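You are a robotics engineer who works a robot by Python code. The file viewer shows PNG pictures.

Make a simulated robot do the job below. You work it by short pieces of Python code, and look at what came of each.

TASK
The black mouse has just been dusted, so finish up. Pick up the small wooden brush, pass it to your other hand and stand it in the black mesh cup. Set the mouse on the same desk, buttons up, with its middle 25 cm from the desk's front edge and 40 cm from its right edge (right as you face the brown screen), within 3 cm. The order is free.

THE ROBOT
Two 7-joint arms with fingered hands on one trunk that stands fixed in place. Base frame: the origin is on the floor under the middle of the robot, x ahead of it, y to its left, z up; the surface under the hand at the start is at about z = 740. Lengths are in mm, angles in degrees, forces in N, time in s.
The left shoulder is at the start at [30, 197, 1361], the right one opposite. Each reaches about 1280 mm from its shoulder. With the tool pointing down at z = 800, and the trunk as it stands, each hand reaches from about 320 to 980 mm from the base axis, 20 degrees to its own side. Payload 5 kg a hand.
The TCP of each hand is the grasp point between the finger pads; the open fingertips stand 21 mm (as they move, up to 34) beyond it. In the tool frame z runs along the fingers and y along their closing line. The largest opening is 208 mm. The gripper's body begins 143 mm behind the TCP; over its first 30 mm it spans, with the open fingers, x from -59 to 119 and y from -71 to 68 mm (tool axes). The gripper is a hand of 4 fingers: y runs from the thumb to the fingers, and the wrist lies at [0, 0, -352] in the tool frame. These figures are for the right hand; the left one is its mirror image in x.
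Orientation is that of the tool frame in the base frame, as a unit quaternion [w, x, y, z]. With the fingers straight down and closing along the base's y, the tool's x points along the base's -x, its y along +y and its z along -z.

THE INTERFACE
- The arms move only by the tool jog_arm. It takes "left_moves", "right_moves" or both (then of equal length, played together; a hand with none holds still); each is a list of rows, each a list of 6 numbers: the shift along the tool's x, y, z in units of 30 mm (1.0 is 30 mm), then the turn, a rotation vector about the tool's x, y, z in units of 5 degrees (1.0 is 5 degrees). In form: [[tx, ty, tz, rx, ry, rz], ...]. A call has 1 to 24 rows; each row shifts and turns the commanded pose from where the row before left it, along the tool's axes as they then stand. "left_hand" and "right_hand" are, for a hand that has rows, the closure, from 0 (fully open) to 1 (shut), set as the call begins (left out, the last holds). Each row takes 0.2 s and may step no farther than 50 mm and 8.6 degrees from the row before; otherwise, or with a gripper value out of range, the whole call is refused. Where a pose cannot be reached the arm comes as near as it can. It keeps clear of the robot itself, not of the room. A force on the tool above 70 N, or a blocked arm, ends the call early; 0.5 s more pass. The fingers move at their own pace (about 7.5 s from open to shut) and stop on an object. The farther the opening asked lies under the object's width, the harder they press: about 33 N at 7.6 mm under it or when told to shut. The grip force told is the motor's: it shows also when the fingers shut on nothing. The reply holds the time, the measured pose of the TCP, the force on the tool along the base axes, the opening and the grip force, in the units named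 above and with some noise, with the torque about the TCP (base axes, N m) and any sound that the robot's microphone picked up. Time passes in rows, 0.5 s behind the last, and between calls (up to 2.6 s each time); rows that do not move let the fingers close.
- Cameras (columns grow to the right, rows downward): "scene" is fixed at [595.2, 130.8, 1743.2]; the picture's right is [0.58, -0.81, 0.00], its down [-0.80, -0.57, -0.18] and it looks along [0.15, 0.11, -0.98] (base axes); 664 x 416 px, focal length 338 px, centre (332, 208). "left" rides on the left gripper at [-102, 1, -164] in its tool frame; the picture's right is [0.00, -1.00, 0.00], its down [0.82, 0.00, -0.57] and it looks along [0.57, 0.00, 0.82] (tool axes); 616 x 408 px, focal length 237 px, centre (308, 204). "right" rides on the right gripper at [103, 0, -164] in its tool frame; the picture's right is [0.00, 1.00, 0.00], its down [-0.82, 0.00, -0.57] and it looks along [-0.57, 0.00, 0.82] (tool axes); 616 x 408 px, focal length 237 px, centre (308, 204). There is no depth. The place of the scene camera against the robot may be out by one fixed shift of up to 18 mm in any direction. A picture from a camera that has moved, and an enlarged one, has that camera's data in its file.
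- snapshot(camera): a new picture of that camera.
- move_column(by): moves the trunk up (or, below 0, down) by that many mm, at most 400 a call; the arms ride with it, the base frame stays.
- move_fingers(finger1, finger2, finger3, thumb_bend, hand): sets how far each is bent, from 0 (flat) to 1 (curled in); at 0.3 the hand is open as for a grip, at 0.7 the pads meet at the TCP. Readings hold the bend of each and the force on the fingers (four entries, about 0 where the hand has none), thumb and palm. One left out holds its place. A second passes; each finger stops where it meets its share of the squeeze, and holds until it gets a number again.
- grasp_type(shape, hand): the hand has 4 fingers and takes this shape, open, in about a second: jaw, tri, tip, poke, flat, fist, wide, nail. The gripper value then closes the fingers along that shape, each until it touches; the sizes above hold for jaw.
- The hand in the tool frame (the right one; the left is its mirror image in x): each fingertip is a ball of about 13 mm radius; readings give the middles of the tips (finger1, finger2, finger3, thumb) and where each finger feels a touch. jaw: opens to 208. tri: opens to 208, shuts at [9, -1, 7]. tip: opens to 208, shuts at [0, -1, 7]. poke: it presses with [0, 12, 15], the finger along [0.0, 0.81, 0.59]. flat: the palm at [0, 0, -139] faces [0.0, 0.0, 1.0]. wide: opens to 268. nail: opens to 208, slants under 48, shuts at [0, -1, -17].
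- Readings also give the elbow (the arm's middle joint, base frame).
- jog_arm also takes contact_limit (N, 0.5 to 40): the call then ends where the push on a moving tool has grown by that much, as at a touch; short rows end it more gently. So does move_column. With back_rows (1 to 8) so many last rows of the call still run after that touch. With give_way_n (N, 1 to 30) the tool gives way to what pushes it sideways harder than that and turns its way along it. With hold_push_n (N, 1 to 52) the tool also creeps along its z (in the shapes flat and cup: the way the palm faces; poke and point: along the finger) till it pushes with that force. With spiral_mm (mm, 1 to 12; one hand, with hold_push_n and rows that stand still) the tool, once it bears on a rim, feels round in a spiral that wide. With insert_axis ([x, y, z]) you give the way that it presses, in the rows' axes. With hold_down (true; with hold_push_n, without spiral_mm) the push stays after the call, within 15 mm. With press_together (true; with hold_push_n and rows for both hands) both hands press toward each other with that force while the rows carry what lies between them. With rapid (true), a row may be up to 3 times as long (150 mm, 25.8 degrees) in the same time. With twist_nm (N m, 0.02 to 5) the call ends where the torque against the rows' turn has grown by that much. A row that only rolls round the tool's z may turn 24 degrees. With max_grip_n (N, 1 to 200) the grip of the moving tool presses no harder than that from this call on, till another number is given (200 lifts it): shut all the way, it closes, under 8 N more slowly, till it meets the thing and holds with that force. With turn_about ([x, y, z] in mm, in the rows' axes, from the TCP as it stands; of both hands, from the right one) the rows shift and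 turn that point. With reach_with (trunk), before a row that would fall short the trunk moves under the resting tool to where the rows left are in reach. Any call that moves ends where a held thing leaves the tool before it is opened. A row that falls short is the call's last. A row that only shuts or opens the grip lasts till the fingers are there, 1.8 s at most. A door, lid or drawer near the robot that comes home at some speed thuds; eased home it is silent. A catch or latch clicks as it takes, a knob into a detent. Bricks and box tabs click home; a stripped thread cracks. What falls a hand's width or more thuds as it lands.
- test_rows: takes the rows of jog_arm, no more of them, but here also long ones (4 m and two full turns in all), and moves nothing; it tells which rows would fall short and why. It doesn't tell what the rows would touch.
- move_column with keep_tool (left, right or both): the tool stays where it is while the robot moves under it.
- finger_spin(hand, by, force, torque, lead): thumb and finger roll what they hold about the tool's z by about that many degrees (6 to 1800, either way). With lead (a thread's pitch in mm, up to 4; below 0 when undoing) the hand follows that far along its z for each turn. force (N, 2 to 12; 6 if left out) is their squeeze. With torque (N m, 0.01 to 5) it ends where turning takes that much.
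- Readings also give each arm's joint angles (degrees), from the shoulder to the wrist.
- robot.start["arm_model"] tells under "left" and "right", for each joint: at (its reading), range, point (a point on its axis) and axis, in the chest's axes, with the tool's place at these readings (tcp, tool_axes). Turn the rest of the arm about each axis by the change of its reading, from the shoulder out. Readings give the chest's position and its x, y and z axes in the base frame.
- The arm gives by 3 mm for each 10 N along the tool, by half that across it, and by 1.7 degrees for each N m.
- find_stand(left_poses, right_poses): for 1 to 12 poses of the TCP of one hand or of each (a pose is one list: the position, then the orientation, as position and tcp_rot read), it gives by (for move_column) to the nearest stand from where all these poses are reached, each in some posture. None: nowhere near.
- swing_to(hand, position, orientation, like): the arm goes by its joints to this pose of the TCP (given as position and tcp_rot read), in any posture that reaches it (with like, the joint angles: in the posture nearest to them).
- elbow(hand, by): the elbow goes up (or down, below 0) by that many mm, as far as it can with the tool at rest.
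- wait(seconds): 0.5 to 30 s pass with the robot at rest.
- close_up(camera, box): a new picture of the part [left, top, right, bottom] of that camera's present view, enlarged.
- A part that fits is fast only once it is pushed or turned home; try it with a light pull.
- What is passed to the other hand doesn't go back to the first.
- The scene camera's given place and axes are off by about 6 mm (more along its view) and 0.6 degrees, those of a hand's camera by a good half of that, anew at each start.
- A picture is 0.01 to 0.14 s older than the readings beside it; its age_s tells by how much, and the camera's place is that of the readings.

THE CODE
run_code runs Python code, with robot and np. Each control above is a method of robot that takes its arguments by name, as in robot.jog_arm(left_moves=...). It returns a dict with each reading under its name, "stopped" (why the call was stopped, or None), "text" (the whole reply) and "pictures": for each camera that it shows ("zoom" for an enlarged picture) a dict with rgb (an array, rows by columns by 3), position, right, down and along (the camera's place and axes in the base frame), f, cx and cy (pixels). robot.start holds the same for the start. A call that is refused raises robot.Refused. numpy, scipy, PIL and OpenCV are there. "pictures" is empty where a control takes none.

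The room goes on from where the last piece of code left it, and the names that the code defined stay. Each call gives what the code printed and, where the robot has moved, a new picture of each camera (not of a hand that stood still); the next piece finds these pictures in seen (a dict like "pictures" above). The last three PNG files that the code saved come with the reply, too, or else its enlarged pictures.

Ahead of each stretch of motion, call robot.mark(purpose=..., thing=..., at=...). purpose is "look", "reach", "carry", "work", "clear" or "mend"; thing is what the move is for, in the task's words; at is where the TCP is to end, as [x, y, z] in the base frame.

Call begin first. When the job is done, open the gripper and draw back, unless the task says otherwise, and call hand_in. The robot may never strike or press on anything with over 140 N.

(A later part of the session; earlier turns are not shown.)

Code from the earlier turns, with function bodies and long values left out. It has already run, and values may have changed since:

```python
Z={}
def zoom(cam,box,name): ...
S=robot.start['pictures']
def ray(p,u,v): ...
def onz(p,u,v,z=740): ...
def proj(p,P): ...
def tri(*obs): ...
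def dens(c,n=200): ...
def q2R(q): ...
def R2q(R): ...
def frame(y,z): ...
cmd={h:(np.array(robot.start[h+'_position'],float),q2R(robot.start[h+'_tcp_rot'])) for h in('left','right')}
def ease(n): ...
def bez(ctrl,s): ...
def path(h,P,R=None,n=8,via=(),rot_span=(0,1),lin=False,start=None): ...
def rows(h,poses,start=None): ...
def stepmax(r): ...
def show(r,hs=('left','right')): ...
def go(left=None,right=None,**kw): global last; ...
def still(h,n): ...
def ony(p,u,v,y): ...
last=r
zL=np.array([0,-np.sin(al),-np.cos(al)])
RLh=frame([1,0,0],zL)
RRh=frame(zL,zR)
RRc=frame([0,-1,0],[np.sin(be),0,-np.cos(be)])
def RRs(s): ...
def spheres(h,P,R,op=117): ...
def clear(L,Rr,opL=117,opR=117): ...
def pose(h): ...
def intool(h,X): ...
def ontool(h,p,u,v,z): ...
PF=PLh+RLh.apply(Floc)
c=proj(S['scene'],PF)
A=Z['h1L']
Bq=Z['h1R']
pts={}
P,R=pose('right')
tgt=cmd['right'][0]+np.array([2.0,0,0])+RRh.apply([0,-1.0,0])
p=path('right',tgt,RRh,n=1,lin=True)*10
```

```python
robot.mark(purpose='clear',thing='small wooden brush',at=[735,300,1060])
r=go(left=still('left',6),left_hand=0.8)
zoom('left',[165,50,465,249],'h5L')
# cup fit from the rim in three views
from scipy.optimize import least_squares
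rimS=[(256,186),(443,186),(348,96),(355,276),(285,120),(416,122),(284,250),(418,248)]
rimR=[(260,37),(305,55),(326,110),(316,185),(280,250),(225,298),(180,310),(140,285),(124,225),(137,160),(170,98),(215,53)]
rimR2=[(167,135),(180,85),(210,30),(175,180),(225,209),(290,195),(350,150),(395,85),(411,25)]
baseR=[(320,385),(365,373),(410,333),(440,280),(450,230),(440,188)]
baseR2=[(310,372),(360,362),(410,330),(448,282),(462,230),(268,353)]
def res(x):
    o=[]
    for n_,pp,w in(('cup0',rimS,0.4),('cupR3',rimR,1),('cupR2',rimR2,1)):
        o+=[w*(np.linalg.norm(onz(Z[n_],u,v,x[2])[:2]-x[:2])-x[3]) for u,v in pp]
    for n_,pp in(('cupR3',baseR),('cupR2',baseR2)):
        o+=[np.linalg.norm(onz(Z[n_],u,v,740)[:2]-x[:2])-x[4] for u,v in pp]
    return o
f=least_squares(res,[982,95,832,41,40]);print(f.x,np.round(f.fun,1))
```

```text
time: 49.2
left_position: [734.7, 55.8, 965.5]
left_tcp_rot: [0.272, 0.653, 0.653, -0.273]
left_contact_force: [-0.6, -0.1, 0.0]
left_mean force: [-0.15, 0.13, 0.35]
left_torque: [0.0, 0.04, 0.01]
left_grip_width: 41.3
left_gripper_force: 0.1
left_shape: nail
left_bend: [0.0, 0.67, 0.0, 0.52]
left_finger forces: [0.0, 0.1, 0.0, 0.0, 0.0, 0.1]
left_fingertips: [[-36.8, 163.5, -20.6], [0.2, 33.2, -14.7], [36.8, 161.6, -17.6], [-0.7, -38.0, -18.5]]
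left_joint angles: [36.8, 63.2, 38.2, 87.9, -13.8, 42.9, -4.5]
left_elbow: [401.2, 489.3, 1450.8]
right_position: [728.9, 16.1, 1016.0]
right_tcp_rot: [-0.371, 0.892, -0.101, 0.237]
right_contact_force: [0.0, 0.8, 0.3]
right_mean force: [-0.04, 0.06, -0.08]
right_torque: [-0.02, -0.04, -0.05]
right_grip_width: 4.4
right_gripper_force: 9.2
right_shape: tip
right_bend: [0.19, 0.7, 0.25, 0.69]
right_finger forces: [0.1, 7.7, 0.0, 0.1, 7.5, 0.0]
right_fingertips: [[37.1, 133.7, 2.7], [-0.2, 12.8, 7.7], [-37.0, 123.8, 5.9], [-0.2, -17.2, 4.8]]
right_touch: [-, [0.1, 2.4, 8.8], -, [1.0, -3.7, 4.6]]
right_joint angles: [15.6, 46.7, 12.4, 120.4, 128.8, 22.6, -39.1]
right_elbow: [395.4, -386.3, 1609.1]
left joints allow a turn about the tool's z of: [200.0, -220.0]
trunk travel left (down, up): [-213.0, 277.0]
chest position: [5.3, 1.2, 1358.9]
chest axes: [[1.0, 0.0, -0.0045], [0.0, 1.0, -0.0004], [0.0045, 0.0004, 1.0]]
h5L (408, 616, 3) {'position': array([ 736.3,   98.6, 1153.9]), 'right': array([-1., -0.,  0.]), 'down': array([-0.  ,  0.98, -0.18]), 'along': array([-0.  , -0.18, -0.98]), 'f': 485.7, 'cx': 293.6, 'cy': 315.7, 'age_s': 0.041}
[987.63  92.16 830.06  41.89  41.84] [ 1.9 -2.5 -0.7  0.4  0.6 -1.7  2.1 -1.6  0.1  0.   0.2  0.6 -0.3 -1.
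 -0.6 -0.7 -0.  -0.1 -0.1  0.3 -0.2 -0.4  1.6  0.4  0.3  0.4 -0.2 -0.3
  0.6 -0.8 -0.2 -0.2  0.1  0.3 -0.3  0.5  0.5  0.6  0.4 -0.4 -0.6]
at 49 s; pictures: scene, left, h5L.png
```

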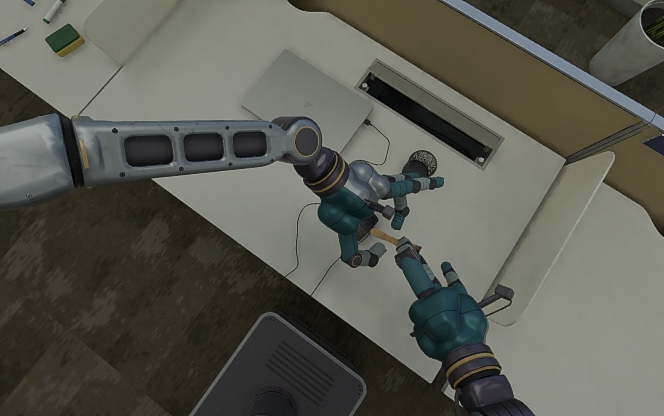

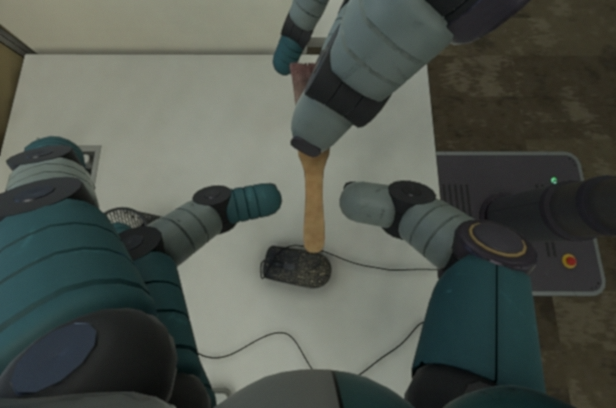

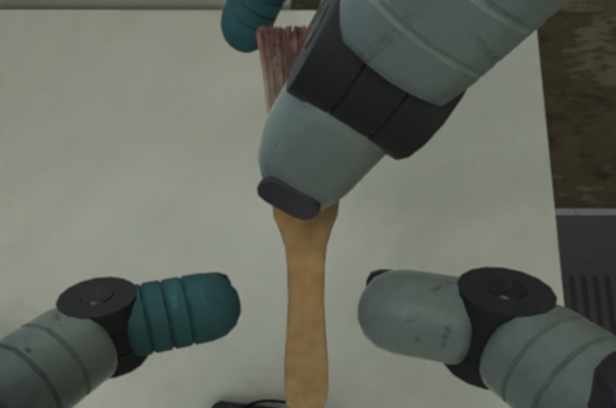

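```python
zoom('right',[250,150,366,227],'h5R')
zoom('scene',[int(c[0]-64),int(c[1]-40),int(c[0]+64),int(c[1]+40)],'h5S')
L6=seen['left']
P,R=pose('right');pin=P+R.apply([0.3,-1,6.5])
o,d=ray(L6,314,254)
bq=d@(o-pin);cq=(o-pin)@(o-pin)-108.5**2
for t_ in(-bq-np.sqrt(bq*bq-cq),-bq+np.sqrt(bq*bq-cq)):
    X=o+t_*d;print(X,intool('left',X),intool('right',X))
print(intool('left',pin))
```

```text
h5R (408, 616, 3) {'position': array([ 736.3, -120.8, 1151.3]), 'right': array([-0.01, -0.7 , -0.71]), 'down': array([-1.  , -0.06,  0.07]), 'along': array([-0.09,  0.71, -0.7 ]), 'f': 1255.4, 'cx': 308.0, 'cy': 286.1, 'age_s': 0.025}
h5S (416, 664, 3) {'position': array([ 595.2,  130.8, 1743.2]), 'right': array([ 0.58, -0.81,  0.  ]), 'down': array([-0.8 , -0.57, -0.18]), 'along': array([ 0.15,  0.11, -0.98]), 'f': 1754.1, 'cx': -72.6, 'cy': 0.5, 'age_s': 0.027}
[ 734.3   100.48 1086.34] [ -54.47   -0.58 -116.75] [  -0.89 -109.38   11.45]
[730.08 104.43 943.89] [ 49.57  -4.62 -19.36] [-55.53 -11.01  98.99]
[-58.34  -2.34  -8.33]
at 49 s; pictures: h5R.png, h5S.png
```

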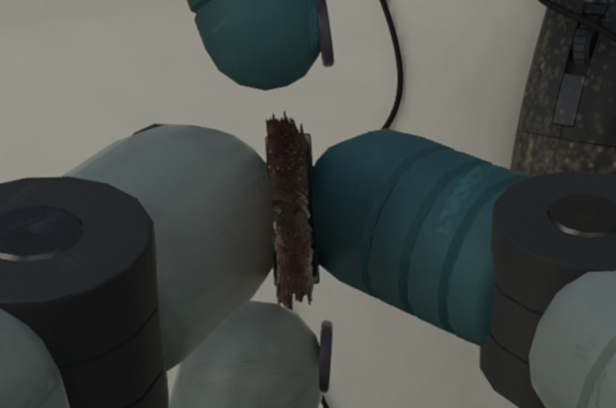

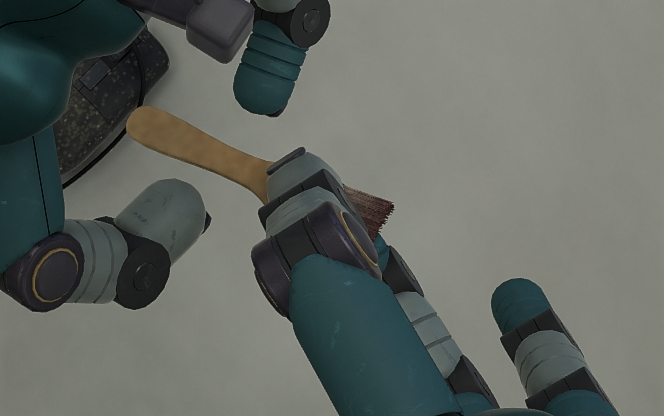

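```python
tipT=np.array([-55.5,-9.5,99.]);cup=np.array([987,92.5])
cmd['left']=(pose('left')[0],RLh);cmd['right']=(pose('right')[0],RRh)
Pab=np.array([cup[0],cup[1]-1,858])-RRc.apply(tipT);print(Pab)
Lend=np.array([735,310,1075.])
pL=path('left',Lend,RLh,n=16,via=[cmd['left'][0]-130*zL]);pL+=[pL[-1]]*8
pR=still('right',6)+path('right',Pab,RRc,n=18,via=[[930,60,1030]],rot_span=(0,0.9))
print(stepmax(rows('left',pL)),stepmax(rows('right',pR)))
cl=[clear(a,b,35,18) for a,b in zip(pL,pR)];print(cl)
def brushclear(a,b):
    s,rs=spheres('left',*a,35);pts=np.array([b[0]+b[1].apply(tipT*t) for t in np.linspace(0,1,12)])
    return round((np.linalg.norm(s[:,None]-pts[None],axis=2)-rs[:,None]).min())
print([brushclear(a,b) for a,b in zip(pL,pR)])
t=robot.test_rows(left_moves=rows('left',pL),right_moves=rows('right',pR))['text'];print(t)
assert t.startswith('every') and min(c_[0] for c_ in cl)>=25 and min(c_[1] for c_ in cl)>40
robot.mark(purpose='carry',thing='small wooden brush',at=[float(Pab[0]),float(Pab[1]),858])
r=go(left=pL,right=pR)
zoom('right',[218,125,398,245],'c1R')
q=proj(r['pictures']['left'] if 'left' in r['pictures'] else robot.snapshot(camera='left')['pictures']['left'],[987,92,880]);print(q)
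zoom('left',[int(q[0]-105),max(0,int(q[1]-70)),int(q[0]+105),max(0,int(q[1]-70))+140],'c1L')
```

```text
[985.56  82.   971.49]
(np.float64(23.3), np.float64(0.0)) (np.float64(20.2), np.float64(3.7))
[(35, 131), (36, 131), (36, 131), (40, 131), (51, 131), (66, 131), (83, 131), (100, 130), (118, 129), (137, 129), (152, 129), (162, 130), (172, 131), (180, 134), (181, 138), (176, 143), (165, 148), (156, 155), (149, 158), (142, 162), (134, 166), (130, 169), (128, 171), (126, 173)]
[17, 14, 18, 28, 43, 62, 83, 102, 123, 145, 167, 190, 212, 232, 245, 248, 244, 242, 242, 244, 246, 249, 252, 255]
every row is in reach
left fingertips at the last pose, as now bent (base frame): [[899.0, 298.0, 1115.0], [769.0, 321.0, 1085.0], [897.0, 348.0, 1061.0], [698.0, 323.0, 1087.0]]
right fingertips at the last pose, as now bent (base frame): [[1019.0, -52.0, 987.0], [990.0, 69.0, 964.0], [957.0, -42.0, 947.0], [988.0, 99.0, 966.0]]
time: 54.6
left_position: [734.5, 311.6, 1073.1]
left_tcp_rot: [0.272, 0.653, 0.653, -0.271]
left_contact_force: [-0.3, 0.2, 0.0]
left_torque: [-0.01, -0.04, 0.02]
left_grip_width: 41.3
left_gripper_force: 0.1
left_shape: nail
left_bend: [0.0, 0.67, 0.0, 0.52]
left_finger forces: [0.0, 0.1, 0.1, 0.0, 0.0, 0.0]
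left_fingertips: [[-36.8, 163.5, -20.6], [0.2, 33.2, -14.7], [36.7, 160.5, -17.4], [-0.7, -38.0, -18.5]]
left_joint angles: [50.0, 55.0, 42.8, 74.1, -11.0, 68.9, -14.7]
left_elbow: [314.0, 558.4, 1494.5]
right_position: [985.5, 81.5, 970.0]
right_tcp_rot: [0.002, 0.966, 0.001, 0.257]
right_contact_force: [0.4, -0.4, 0.5]
right_torque: [-0.01, -0.01, -0.02]
right_grip_width: 4.4
right_gripper_force: 8.9
right_shape: tip
right_bend: [0.19, 0.7, 0.26, 0.69]
right_finger forces: [0.0, 7.6, 0.0, 0.0, 7.5, 0.1]
right_fingertips: [[37.7, 134.1, 3.2], [-0.2, 12.8, 7.7], [-37.0, 123.8, 5.9], [-0.2, -17.2, 4.8]]
right_touch: [-, [0.2, 1.7, 7.1], -, [1.4, -4.2, 4.8]]
right_joint angles: [-20.3, 71.6, -7.0, 63.7, 134.4, -28.5, -38.4]
right_elbow: [469.5, -87.9, 1518.9]
left joints allow a turn about the tool's z of: [180.0, -220.0]
right joints allow a turn about the tool's z of: [220.0, -140.0]
trunk travel left (down, up): [-213.0, 277.0]
chest position: [5.6, 3.8, 1359.2]
chest axes: [[1.0, 0.0, -0.0049], [0.0, 1.0, -0.0023], [0.0049, 0.0023, 1.0]]
c1R (408, 616, 3) {'position': array([ 994.4,   84.3, 1162. ]), 'right': array([-0., -1., -0.]), 'down': array([-1.  ,  0.  ,  0.09]), 'along': array([-0.09,  0.  , -1.  ]), 'f': 805.5, 'cx': 308.0, 'cy': 268.6, 'age_s': 0.039}
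[167.55  96.94]
c1L (408, 616, 3) {'position': array([ 735.6,  353.3, 1262. ]), 'right': array([-1., -0.,  0.]), 'down': array([-0.  ,  0.98, -0.18]), 'along': array([ 0.  , -0.18, -0.98]), 'f': 690.4, 'cx': 718.9, 'cy': 518.7, 'age_s': 0.055}
at 55 s; pictures: scene, right, left, c1R.png, c1L.png
```

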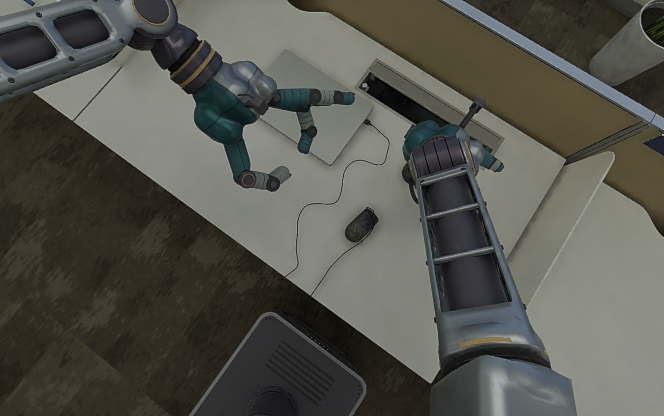

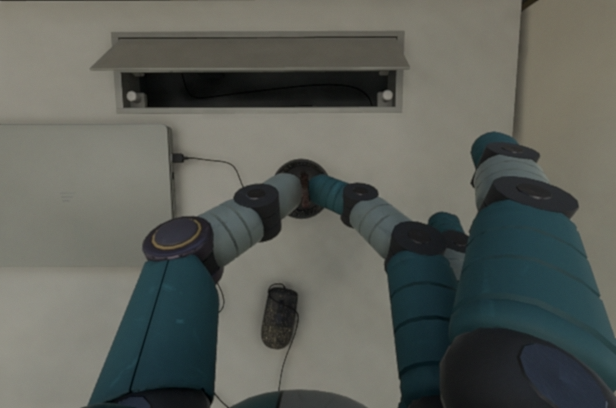

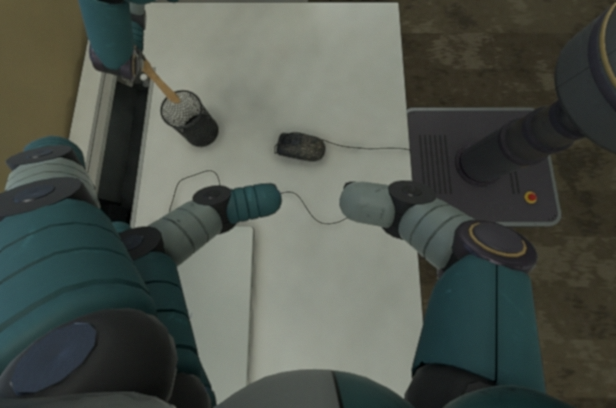

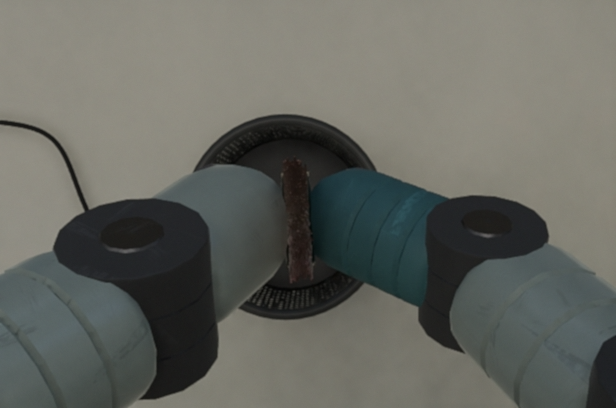

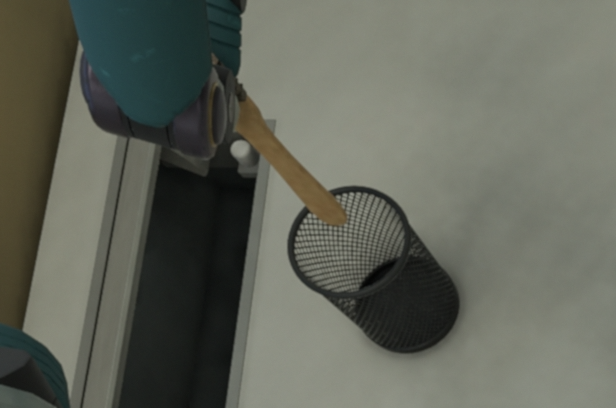

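```python
P,R=pose('right')
print('tip pred',P+R.apply(tipT),proj(Z['c1L'],P+R.apply(tipT)))
print('tip seen',onz(Z['c1L'],341,221,857))
print('rim R',onz(Z['c1R'],285,216.5,830),'rim L',onz(Z['c1L'],349,242,830),tri((Z['c1R'],285,216.5),(Z['c1L'],349,242)))
```

```text
tip pred [986.52  90.5  856.47] [331.82 227.27]
tip seen [980.75  86.37 857.  ]
rim R [986.92  94.16 830.  ] rim L [990.01  84.38 830.  ] (array([985.5,  92.3, 840.3]), [2.2, 2.2])
at 55 s; pictures: none, as the robot has not moved
```

```python
cmd['right']=(P,RRc)
robot.mark(purpose='carry',thing='small wooden brush',at=[987,86,857])
r=go(right=path('right',[987,86,875],RRc,n=8))
if not r['stopped']:
    r=go(right=path('right',[987,86,853],RRc,n=9,lin=True),contact_limit=2)
zoom('left',[130,55,250,155],'c2L')
zoom('right',[218,125,398,245],'c2R')
```

```text
time: 56.7
left_position: [734.6, 311.7, 1073.1]
left_tcp_rot: [0.272, 0.653, 0.653, -0.271]
left_contact_force: [-0.4, -0.1, 0.2]
left_torque: [0.0, 0.01, 0.04]
left_grip_width: 41.3
left_gripper_force: 0.1
left_shape: nail
left_bend: [0.0, 0.67, 0.0, 0.52]
left_finger forces: [0.0, 0.0, 0.1, 0.0, 0.1, 0.0]
left_fingertips: [[-36.8, 163.5, -20.6], [0.2, 33.2, -14.7], [36.7, 160.5, -17.4], [-0.7, -38.0, -18.5]]
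left_joint angles: [50.0, 54.9, 42.8, 74.1, -11.0, 68.9, -14.7]
left_elbow: [314.0, 558.4, 1494.5]
right_position: [988.5, 86.3, 873.8]
right_tcp_rot: [0.002, 0.966, 0.001, 0.257]
right_contact_force: [-0.1, -0.8, 0.2]
right_torque: [-0.02, -0.01, 0.02]
right_grip_width: 4.4
right_gripper_force: 8.9
right_shape: tip
right_bend: [0.19, 0.7, 0.26, 0.69]
right_finger forces: [0.0, 7.4, 0.1, 0.0, 7.5, 0.0]
right_fingertips: [[37.7, 134.1, 3.2], [-0.2, 12.8, 7.7], [-37.0, 123.8, 5.9], [-0.2, -17.2, 4.8]]
right_touch: [-, [0.6, 2.7, 8.2], -, [1.4, -4.1, 4.6]]
right_joint angles: [-19.8, 80.2, -10.2, 58.8, 134.8, -24.0, -36.3]
right_elbow: [484.7, -63.0, 1448.5]
right joints allow a turn about the tool's z of: [220.0, -140.0]
trunk travel left (down, up): [-213.0, 277.0]
chest position: [5.9, 3.7, 1358.6]
chest axes: [[1.0, 0.0, -0.005], [0.0, 1.0, -0.0024], [0.005, 0.0024, 1.0]]
time: 58.3
left_position: [734.6, 311.6, 1072.9]
left_tcp_rot: [0.272, 0.653, 0.653, -0.271]
left_contact_force: [0.1, -0.3, -0.2]
left_torque: [-0.03, 0.01, -0.04]
left_grip_width: 41.3
left_gripper_force: 0.1
left_shape: nail
left_bend: [0.0, 0.67, 0.0, 0.52]
left_finger forces: [0.0, 0.0, 0.0, 0.0, 0.0, 0.0]
left_fingertips: [[-36.8, 163.5, -20.6], [0.2, 33.2, -14.7], [36.7, 160.5, -17.4], [-0.7, -38.0, -18.5]]
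left_joint angles: [50.0, 54.9, 42.8, 74.1, -11.0, 68.9, -14.7]
left_elbow: [316.3, 559.4, 1492.2]
right_position: [987.6, 86.3, 867.4]
right_tcp_rot: [0.002, 0.966, 0.001, 0.257]
right_contact_force: [-0.1, 1.0, 1.2]
right_torque: [-0.03, 0.01, -0.01]
right_grip_width: 4.6
right_gripper_force: 9.5
right_shape: tip
right_bend: [0.19, 0.7, 0.26, 0.69]
right_finger forces: [0.0, 7.9, 0.0, 0.0, 8.1, 0.1]
right_fingertips: [[37.7, 134.1, 3.2], [-0.2, 12.8, 7.7], [-37.0, 123.8, 5.9], [-0.2, -17.2, 4.8]]
right_touch: [-, [0.5, 3.8, 6.7], -, [0.9, -3.8, 4.8]]
right_joint angles: [-19.6, 80.8, -10.2, 58.5, 134.3, -23.7, -35.8]
right_elbow: [484.7, -66.0, 1441.9]
right joints allow a turn about the tool's z of: [220.0, -140.0]
trunk travel left (down, up): [-212.0, 278.0]
chest position: [5.7, 3.7, 1358.5]
chest axes: [[1.0, 0.0, -0.0049], [0.0, 1.0, -0.0024], [0.0049, 0.0024, 1.0]]
stopped in row 5 (right hand): the force on the tool changed by as much as was asked; the commanded pose now lies on the row's line, as far along as the tool got
c2L (408, 616, 3) {'position': array([ 735.7,  353.4, 1261.8]), 'right': array([-1.  , -0.01,  0.  ]), 'down': array([-0.01,  0.98, -0.18]), 'along': array([ 0.  , -0.18, -0.98]), 'f': 966.6, 'cx': 789.4, 'cy': 607.9, 'age_s': 0.045}
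c2R (408, 616, 3) {'position': array([ 995.1,   87.2, 1059. ]), 'right': array([-0., -1.,  0.]), 'down': array([-1.  ,  0.  ,  0.09]), 'along': array([-0.09, -0.  , -1.  ]), 'f': 805.5, 'cx': 308.0, 'cy': 268.6, 'age_s': 0.029}
at 58 s; pictures: scene, right, c2L.png, c2R.png
```

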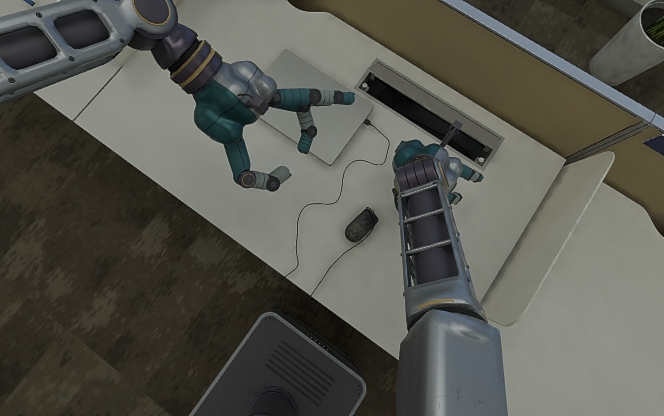

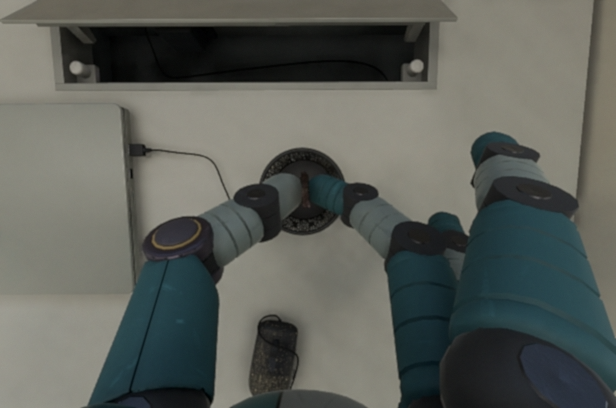

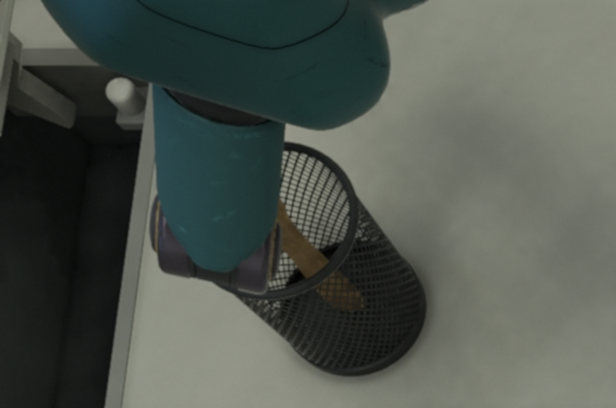

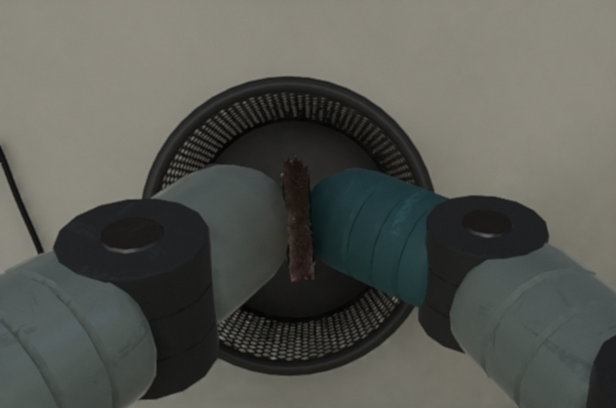

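```python
r=robot.wait(seconds=0.6);last=r
print(r['right_mean force'],r['right_position'],r['right_finger forces'])
print(onz(Z['c2L'],361,307,750),onz(Z['c2L'],356,307,743))
```

```text
[0.0, 0.08, 0.88] [987.6, 86.2, 867.4] [0.0, 8.2, 0.1, 0.0, 8.3, 0.0]
[980.67  88.39 750.  ] [986.9   84.78 743.  ]
at 59 s; pictures: scene
```

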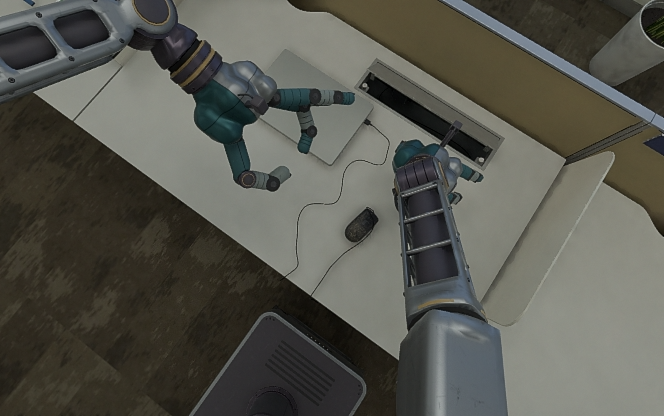

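```python
robot.mark(purpose='clear',thing='small wooden brush',at=[860,-20,1040])
r=go(right=still('right',12),right_hand=0.55)
zoom('left',[120,45,250,155],'c3L')
zoom('right',[198,115,418,261],'c3R')
```

```text
time: 63.0
left_position: [734.7, 311.7, 1072.9]
left_tcp_rot: [0.272, 0.653, 0.653, -0.271]
left_contact_force: [0.0, -0.2, -0.5]
left_mean force: [0.14, 0.07, 0.03]
left_torque: [0.03, -0.02, -0.01]
left_grip_width: 41.3
left_gripper_force: 0.2
left_shape: nail
left_bend: [0.0, 0.67, 0.0, 0.52]
left_finger forces: [0.0, 0.0, 0.0, 0.0, 0.0, 0.1]
left_fingertips: [[-36.8, 163.5, -20.6], [0.2, 33.2, -14.7], [36.7, 160.5, -17.4], [-0.7, -38.0, -18.5]]
left_joint angles: [50.0, 54.9, 42.8, 74.1, -11.0, 68.9, -14.7]
left_elbow: [314.2, 557.7, 1491.7]
right_position: [987.7, 86.3, 867.1]
right_tcp_rot: [0.002, 0.966, 0.001, 0.257]
right_contact_force: [-0.1, -0.6, -0.1]
right_mean force: [0.08, -0.05, 0.18]
right_torque: [-0.01, -0.02, 0.02]
right_grip_width: 91.9
right_gripper_force: 0.1
right_shape: tip
right_bend: [0.01, 0.52, 0.0, 0.52]
right_finger forces: [0.0, 0.0, 0.0, 0.0, 0.0, 0.1]
right_fingertips: [[37.0, 159.1, -15.0], [-0.2, 59.5, 7.1], [-36.4, 162.9, -19.7], [0.5, -62.3, 5.6]]
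right_joint angles: [-19.6, 80.9, -10.2, 58.4, 134.4, -23.7, -35.9]
right_elbow: [483.2, -66.4, 1442.6]
right joints allow a turn about the tool's z of: [220.0, -140.0]
trunk travel left (down, up): [-212.0, 278.0]
chest position: [5.9, 3.7, 1358.5]
chest axes: [[1.0, 0.0, -0.005], [0.0, 1.0, -0.0024], [0.005, 0.0024, 1.0]]
c3L (408, 616, 3) {'position': array([ 735.8,  353.4, 1261.8]), 'right': array([-1.  , -0.01,  0.  ]), 'down': array([-0.01,  0.98, -0.18]), 'along': array([ 0.  , -0.18, -0.98]), 'f': 878.8, 'cx': 764.2, 'cy': 589.7, 'age_s': 0.045}
c3R (408, 616, 3) {'position': array([ 995.3,   87.3, 1058.7]), 'right': array([-0., -1.,  0.]), 'down': array([-1.  ,  0.  ,  0.09]), 'along': array([-0.09, -0.  , -1.  ]), 'f': 662.1, 'cx': 308.0, 'cy': 248.7, 'age_s': 0.029}
at 63 s; pictures: scene, right, c3L.png, c3R.png
```

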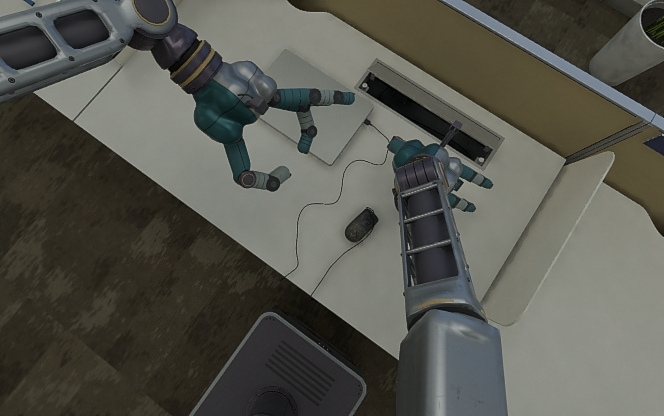

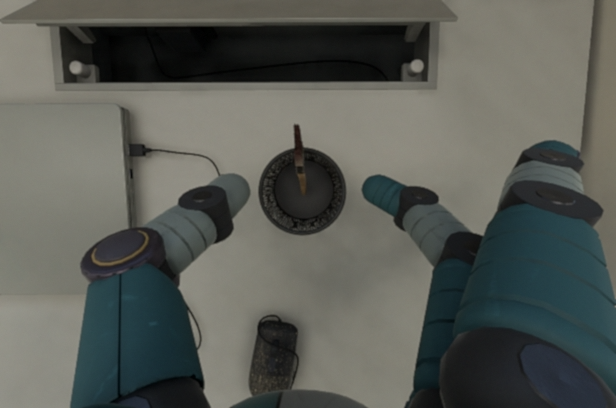

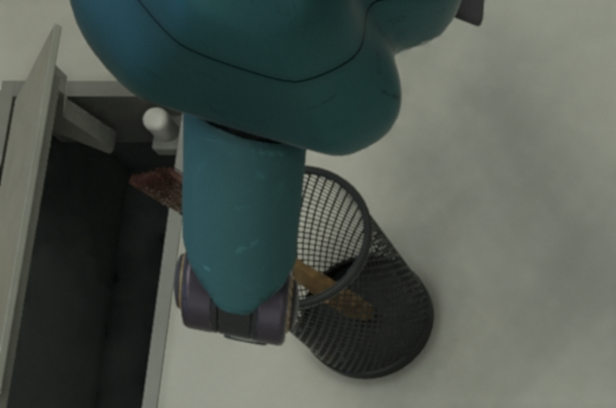

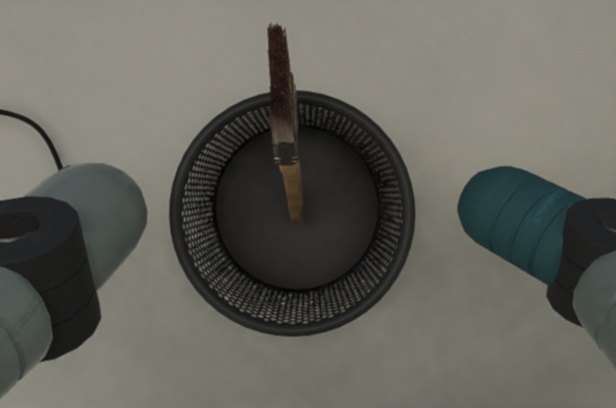

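```python
cmd['right']=(pose('right')[0],RRc)
pR=path('right',[860,-50,1070],RRc,n=16,via=[cmd['right'][0]+RRc.apply([0,0,-150])])
pL=still('left',16)
cl=[clear(a,b) for a,b in zip(pL,pR)];print(min(c_[0] for c_ in cl),min(c_[1] for c_ in cl))
t=robot.test_rows(left_moves=rows('left',pL),right_moves=rows('right',pR))['text'];print(t)
assert t.startswith('every')
robot.mark(purpose='clear',thing='small wooden brush',at=[860,-50,1070])
r=go(left=pL,right=pR,left_hand=0.3,right_hand=0.05)
zoom('scene',[330,195,400,255],'mF')
zoom('left',[120,55,250,155],'cF')
```

```text
105 96
every row is in reach
left fingertips at the last pose, as now bent (base frame): [[899.0, 299.0, 1115.0], [769.0, 321.0, 1084.0], [896.0, 349.0, 1060.0], [698.0, 323.0, 1086.0]]
right fingertips at the last pose, as now bent (base frame): [[884.0, -209.0, 1102.0], [864.0, -109.0, 1064.0], [818.0, -213.0, 1069.0], [863.0, 12.0, 1066.0]]
time: 67.3
left_position: [734.2, 310.8, 1075.0]
left_tcp_rot: [0.272, 0.653, 0.653, -0.271]
left_contact_force: [0.0, -0.1, -0.6]
left_torque: [0.02, 0.02, 0.0]
left_grip_width: 143.7
left_gripper_force: 0.1
left_shape: nail
left_bend: [0.0, 0.42, 0.0, 0.42]
left_finger forces: [0.0, 0.1, 0.1, 0.1, 0.0, 0.0]
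left_fingertips: [[-36.8, 163.5, -20.6], [-0.2, 85.0, 7.5], [36.7, 160.5, -17.4], [0.2, -88.4, 6.6]]
left_joint angles: [50.1, 54.8, 42.8, 74.3, -10.9, 68.8, -14.7]
left_elbow: [316.2, 561.5, 1496.1]
right_position: [859.3, -50.2, 1070.9]
right_tcp_rot: [0.002, 0.966, 0.001, 0.257]
right_contact_force: [-0.1, 1.2, 0.6]
right_torque: [-0.04, 0.03, -0.01]
right_grip_width: 196.9
right_gripper_force: 0.1
right_shape: tip
right_bend: [0.01, 0.32, 0.0, 0.33]
right_finger forces: [0.1, 0.1, 0.0, 0.1, 0.0, 0.0]
right_fingertips: [[37.0, 159.1, -15.0], [0.3, 112.7, 8.8], [-36.4, 162.9, -19.7], [0.0, -114.1, 4.7]]
right_joint angles: [-25.4, 47.0, -17.9, 98.8, 129.0, -15.7, -32.3]
right_elbow: [378.7, -158.1, 1689.0]
left joints allow a turn about the tool's z of: [180.0, -220.0]
right joints allow a turn about the tool's z of: [230.0, -150.0]
trunk travel left (down, up): [-212.0, 278.0]
chest position: [7.5, 2.7, 1358.6]
chest axes: [[1.0, -0.0001, -0.0045], [0.0001, 1.0, -0.0019], [0.0045, 0.0019, 1.0]]
mF (416, 664, 3) {'position': array([ 595.2,  130.8, 1743.2]), 'right': array([ 0.58, -0.81,  0.  ]), 'down': array([-0.8 , -0.57, -0.18]), 'along': array([ 0.15,  0.11, -0.98]), 'f': 2344.4, 'cx': 103.2, 'cy': 90.1, 'age_s': 0.03}
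cF (408, 616, 3) {'position': array([ 734.6,  352.8, 1262. ]), 'right': array([-1.  , -0.01,  0.  ]), 'down': array([-0.01,  0.98, -0.18]), 'along': array([ 0.  , -0.18, -0.98]), 'f': 966.6, 'cx': 809.8, 'cy': 607.9, 'age_s': 0.043}
at 67 s; pictures: scene, right, left, mF.png, cF.png
```

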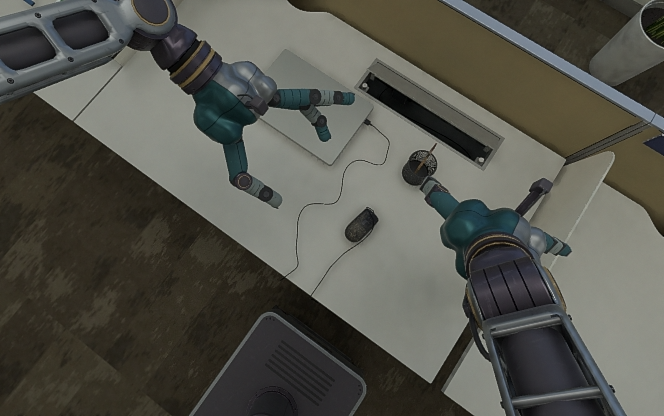

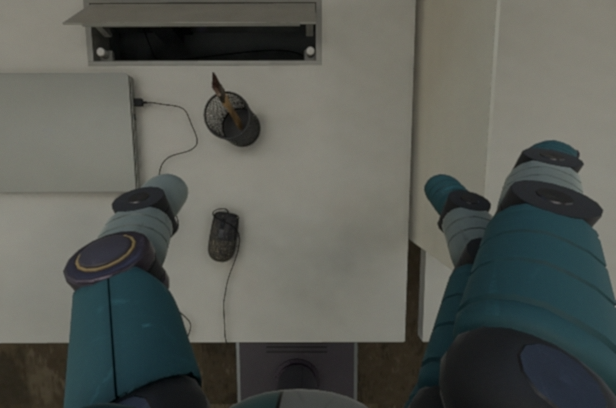

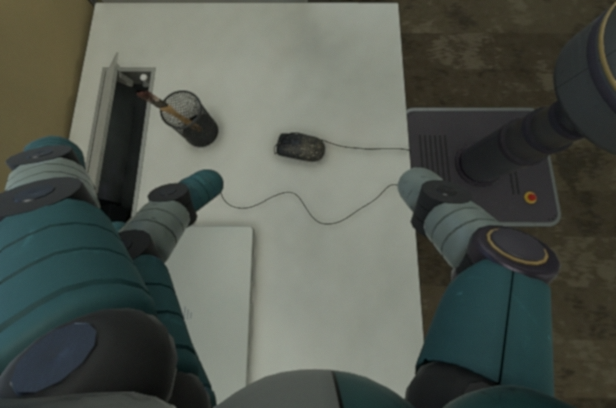

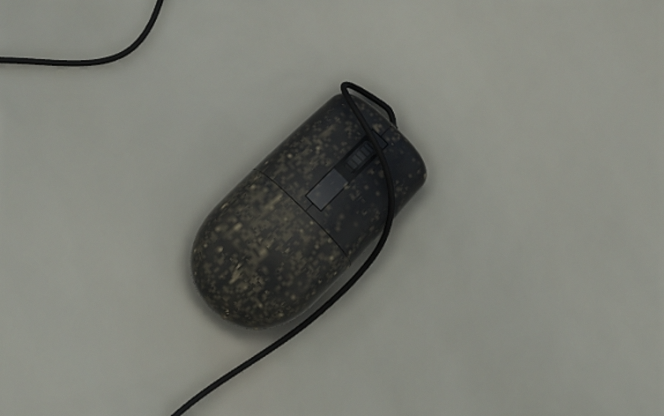

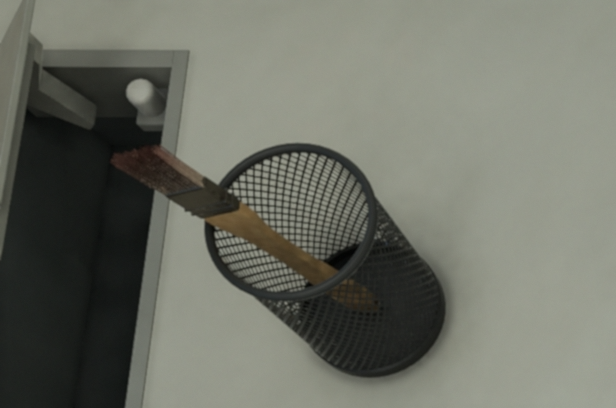

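```python
def dist(X,a,b):
    d=(b-a)[:2];d/=np.linalg.norm(d);w=(X-a)[:2];return round(abs(d[0]*w[1]-d[1]*w[0]),1)
Rf=seen['right'];m=onz(Rf,223.5,236.5,755)
print('right cam',m,dist(m,onz(Rf,30,343),onz(Rf,405,342)),dist(m,onz(Rf,405,342),onz(Rf,415,10)))
m=(onz(Z['mF'],390,125,755)+onz(Z['mF'],218,314,755))/2
print('scene',m,dist(m,onz(S['scene'],75,121),onz(Z['corner0'],249,319)),dist(m,onz(Z['corner0'],249,319),onz(S['scene'],565,160)))
zoom('right',[120,55,280,161],'fin')
```

```text
right cam [752.43 135.36 755.  ] 254.4 408.3
scene [747.94 135.5  755.  ] 245.0 401.7
fin (408, 616, 3) {'position': array([ 867. ,  -48.6, 1262.4]), 'right': array([-0., -1.,  0.]), 'down': array([-1.  ,  0.  ,  0.09]), 'along': array([-0.09, -0.  , -1.  ]), 'f': 911.9, 'cx': 723.7, 'cy': 573.5, 'age_s': 0.027}
at 67 s; pictures: fin.png
```

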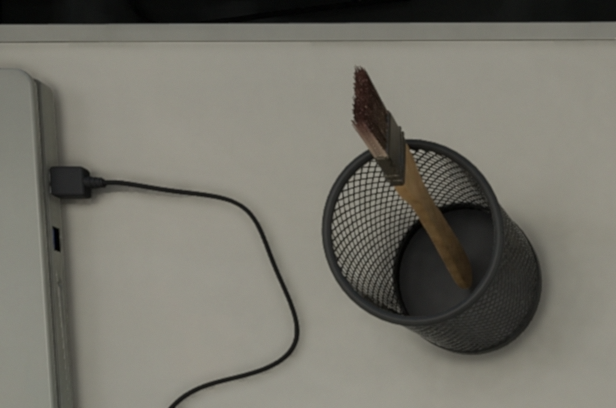

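Request:
hand_in()

```text
Handed in.
```

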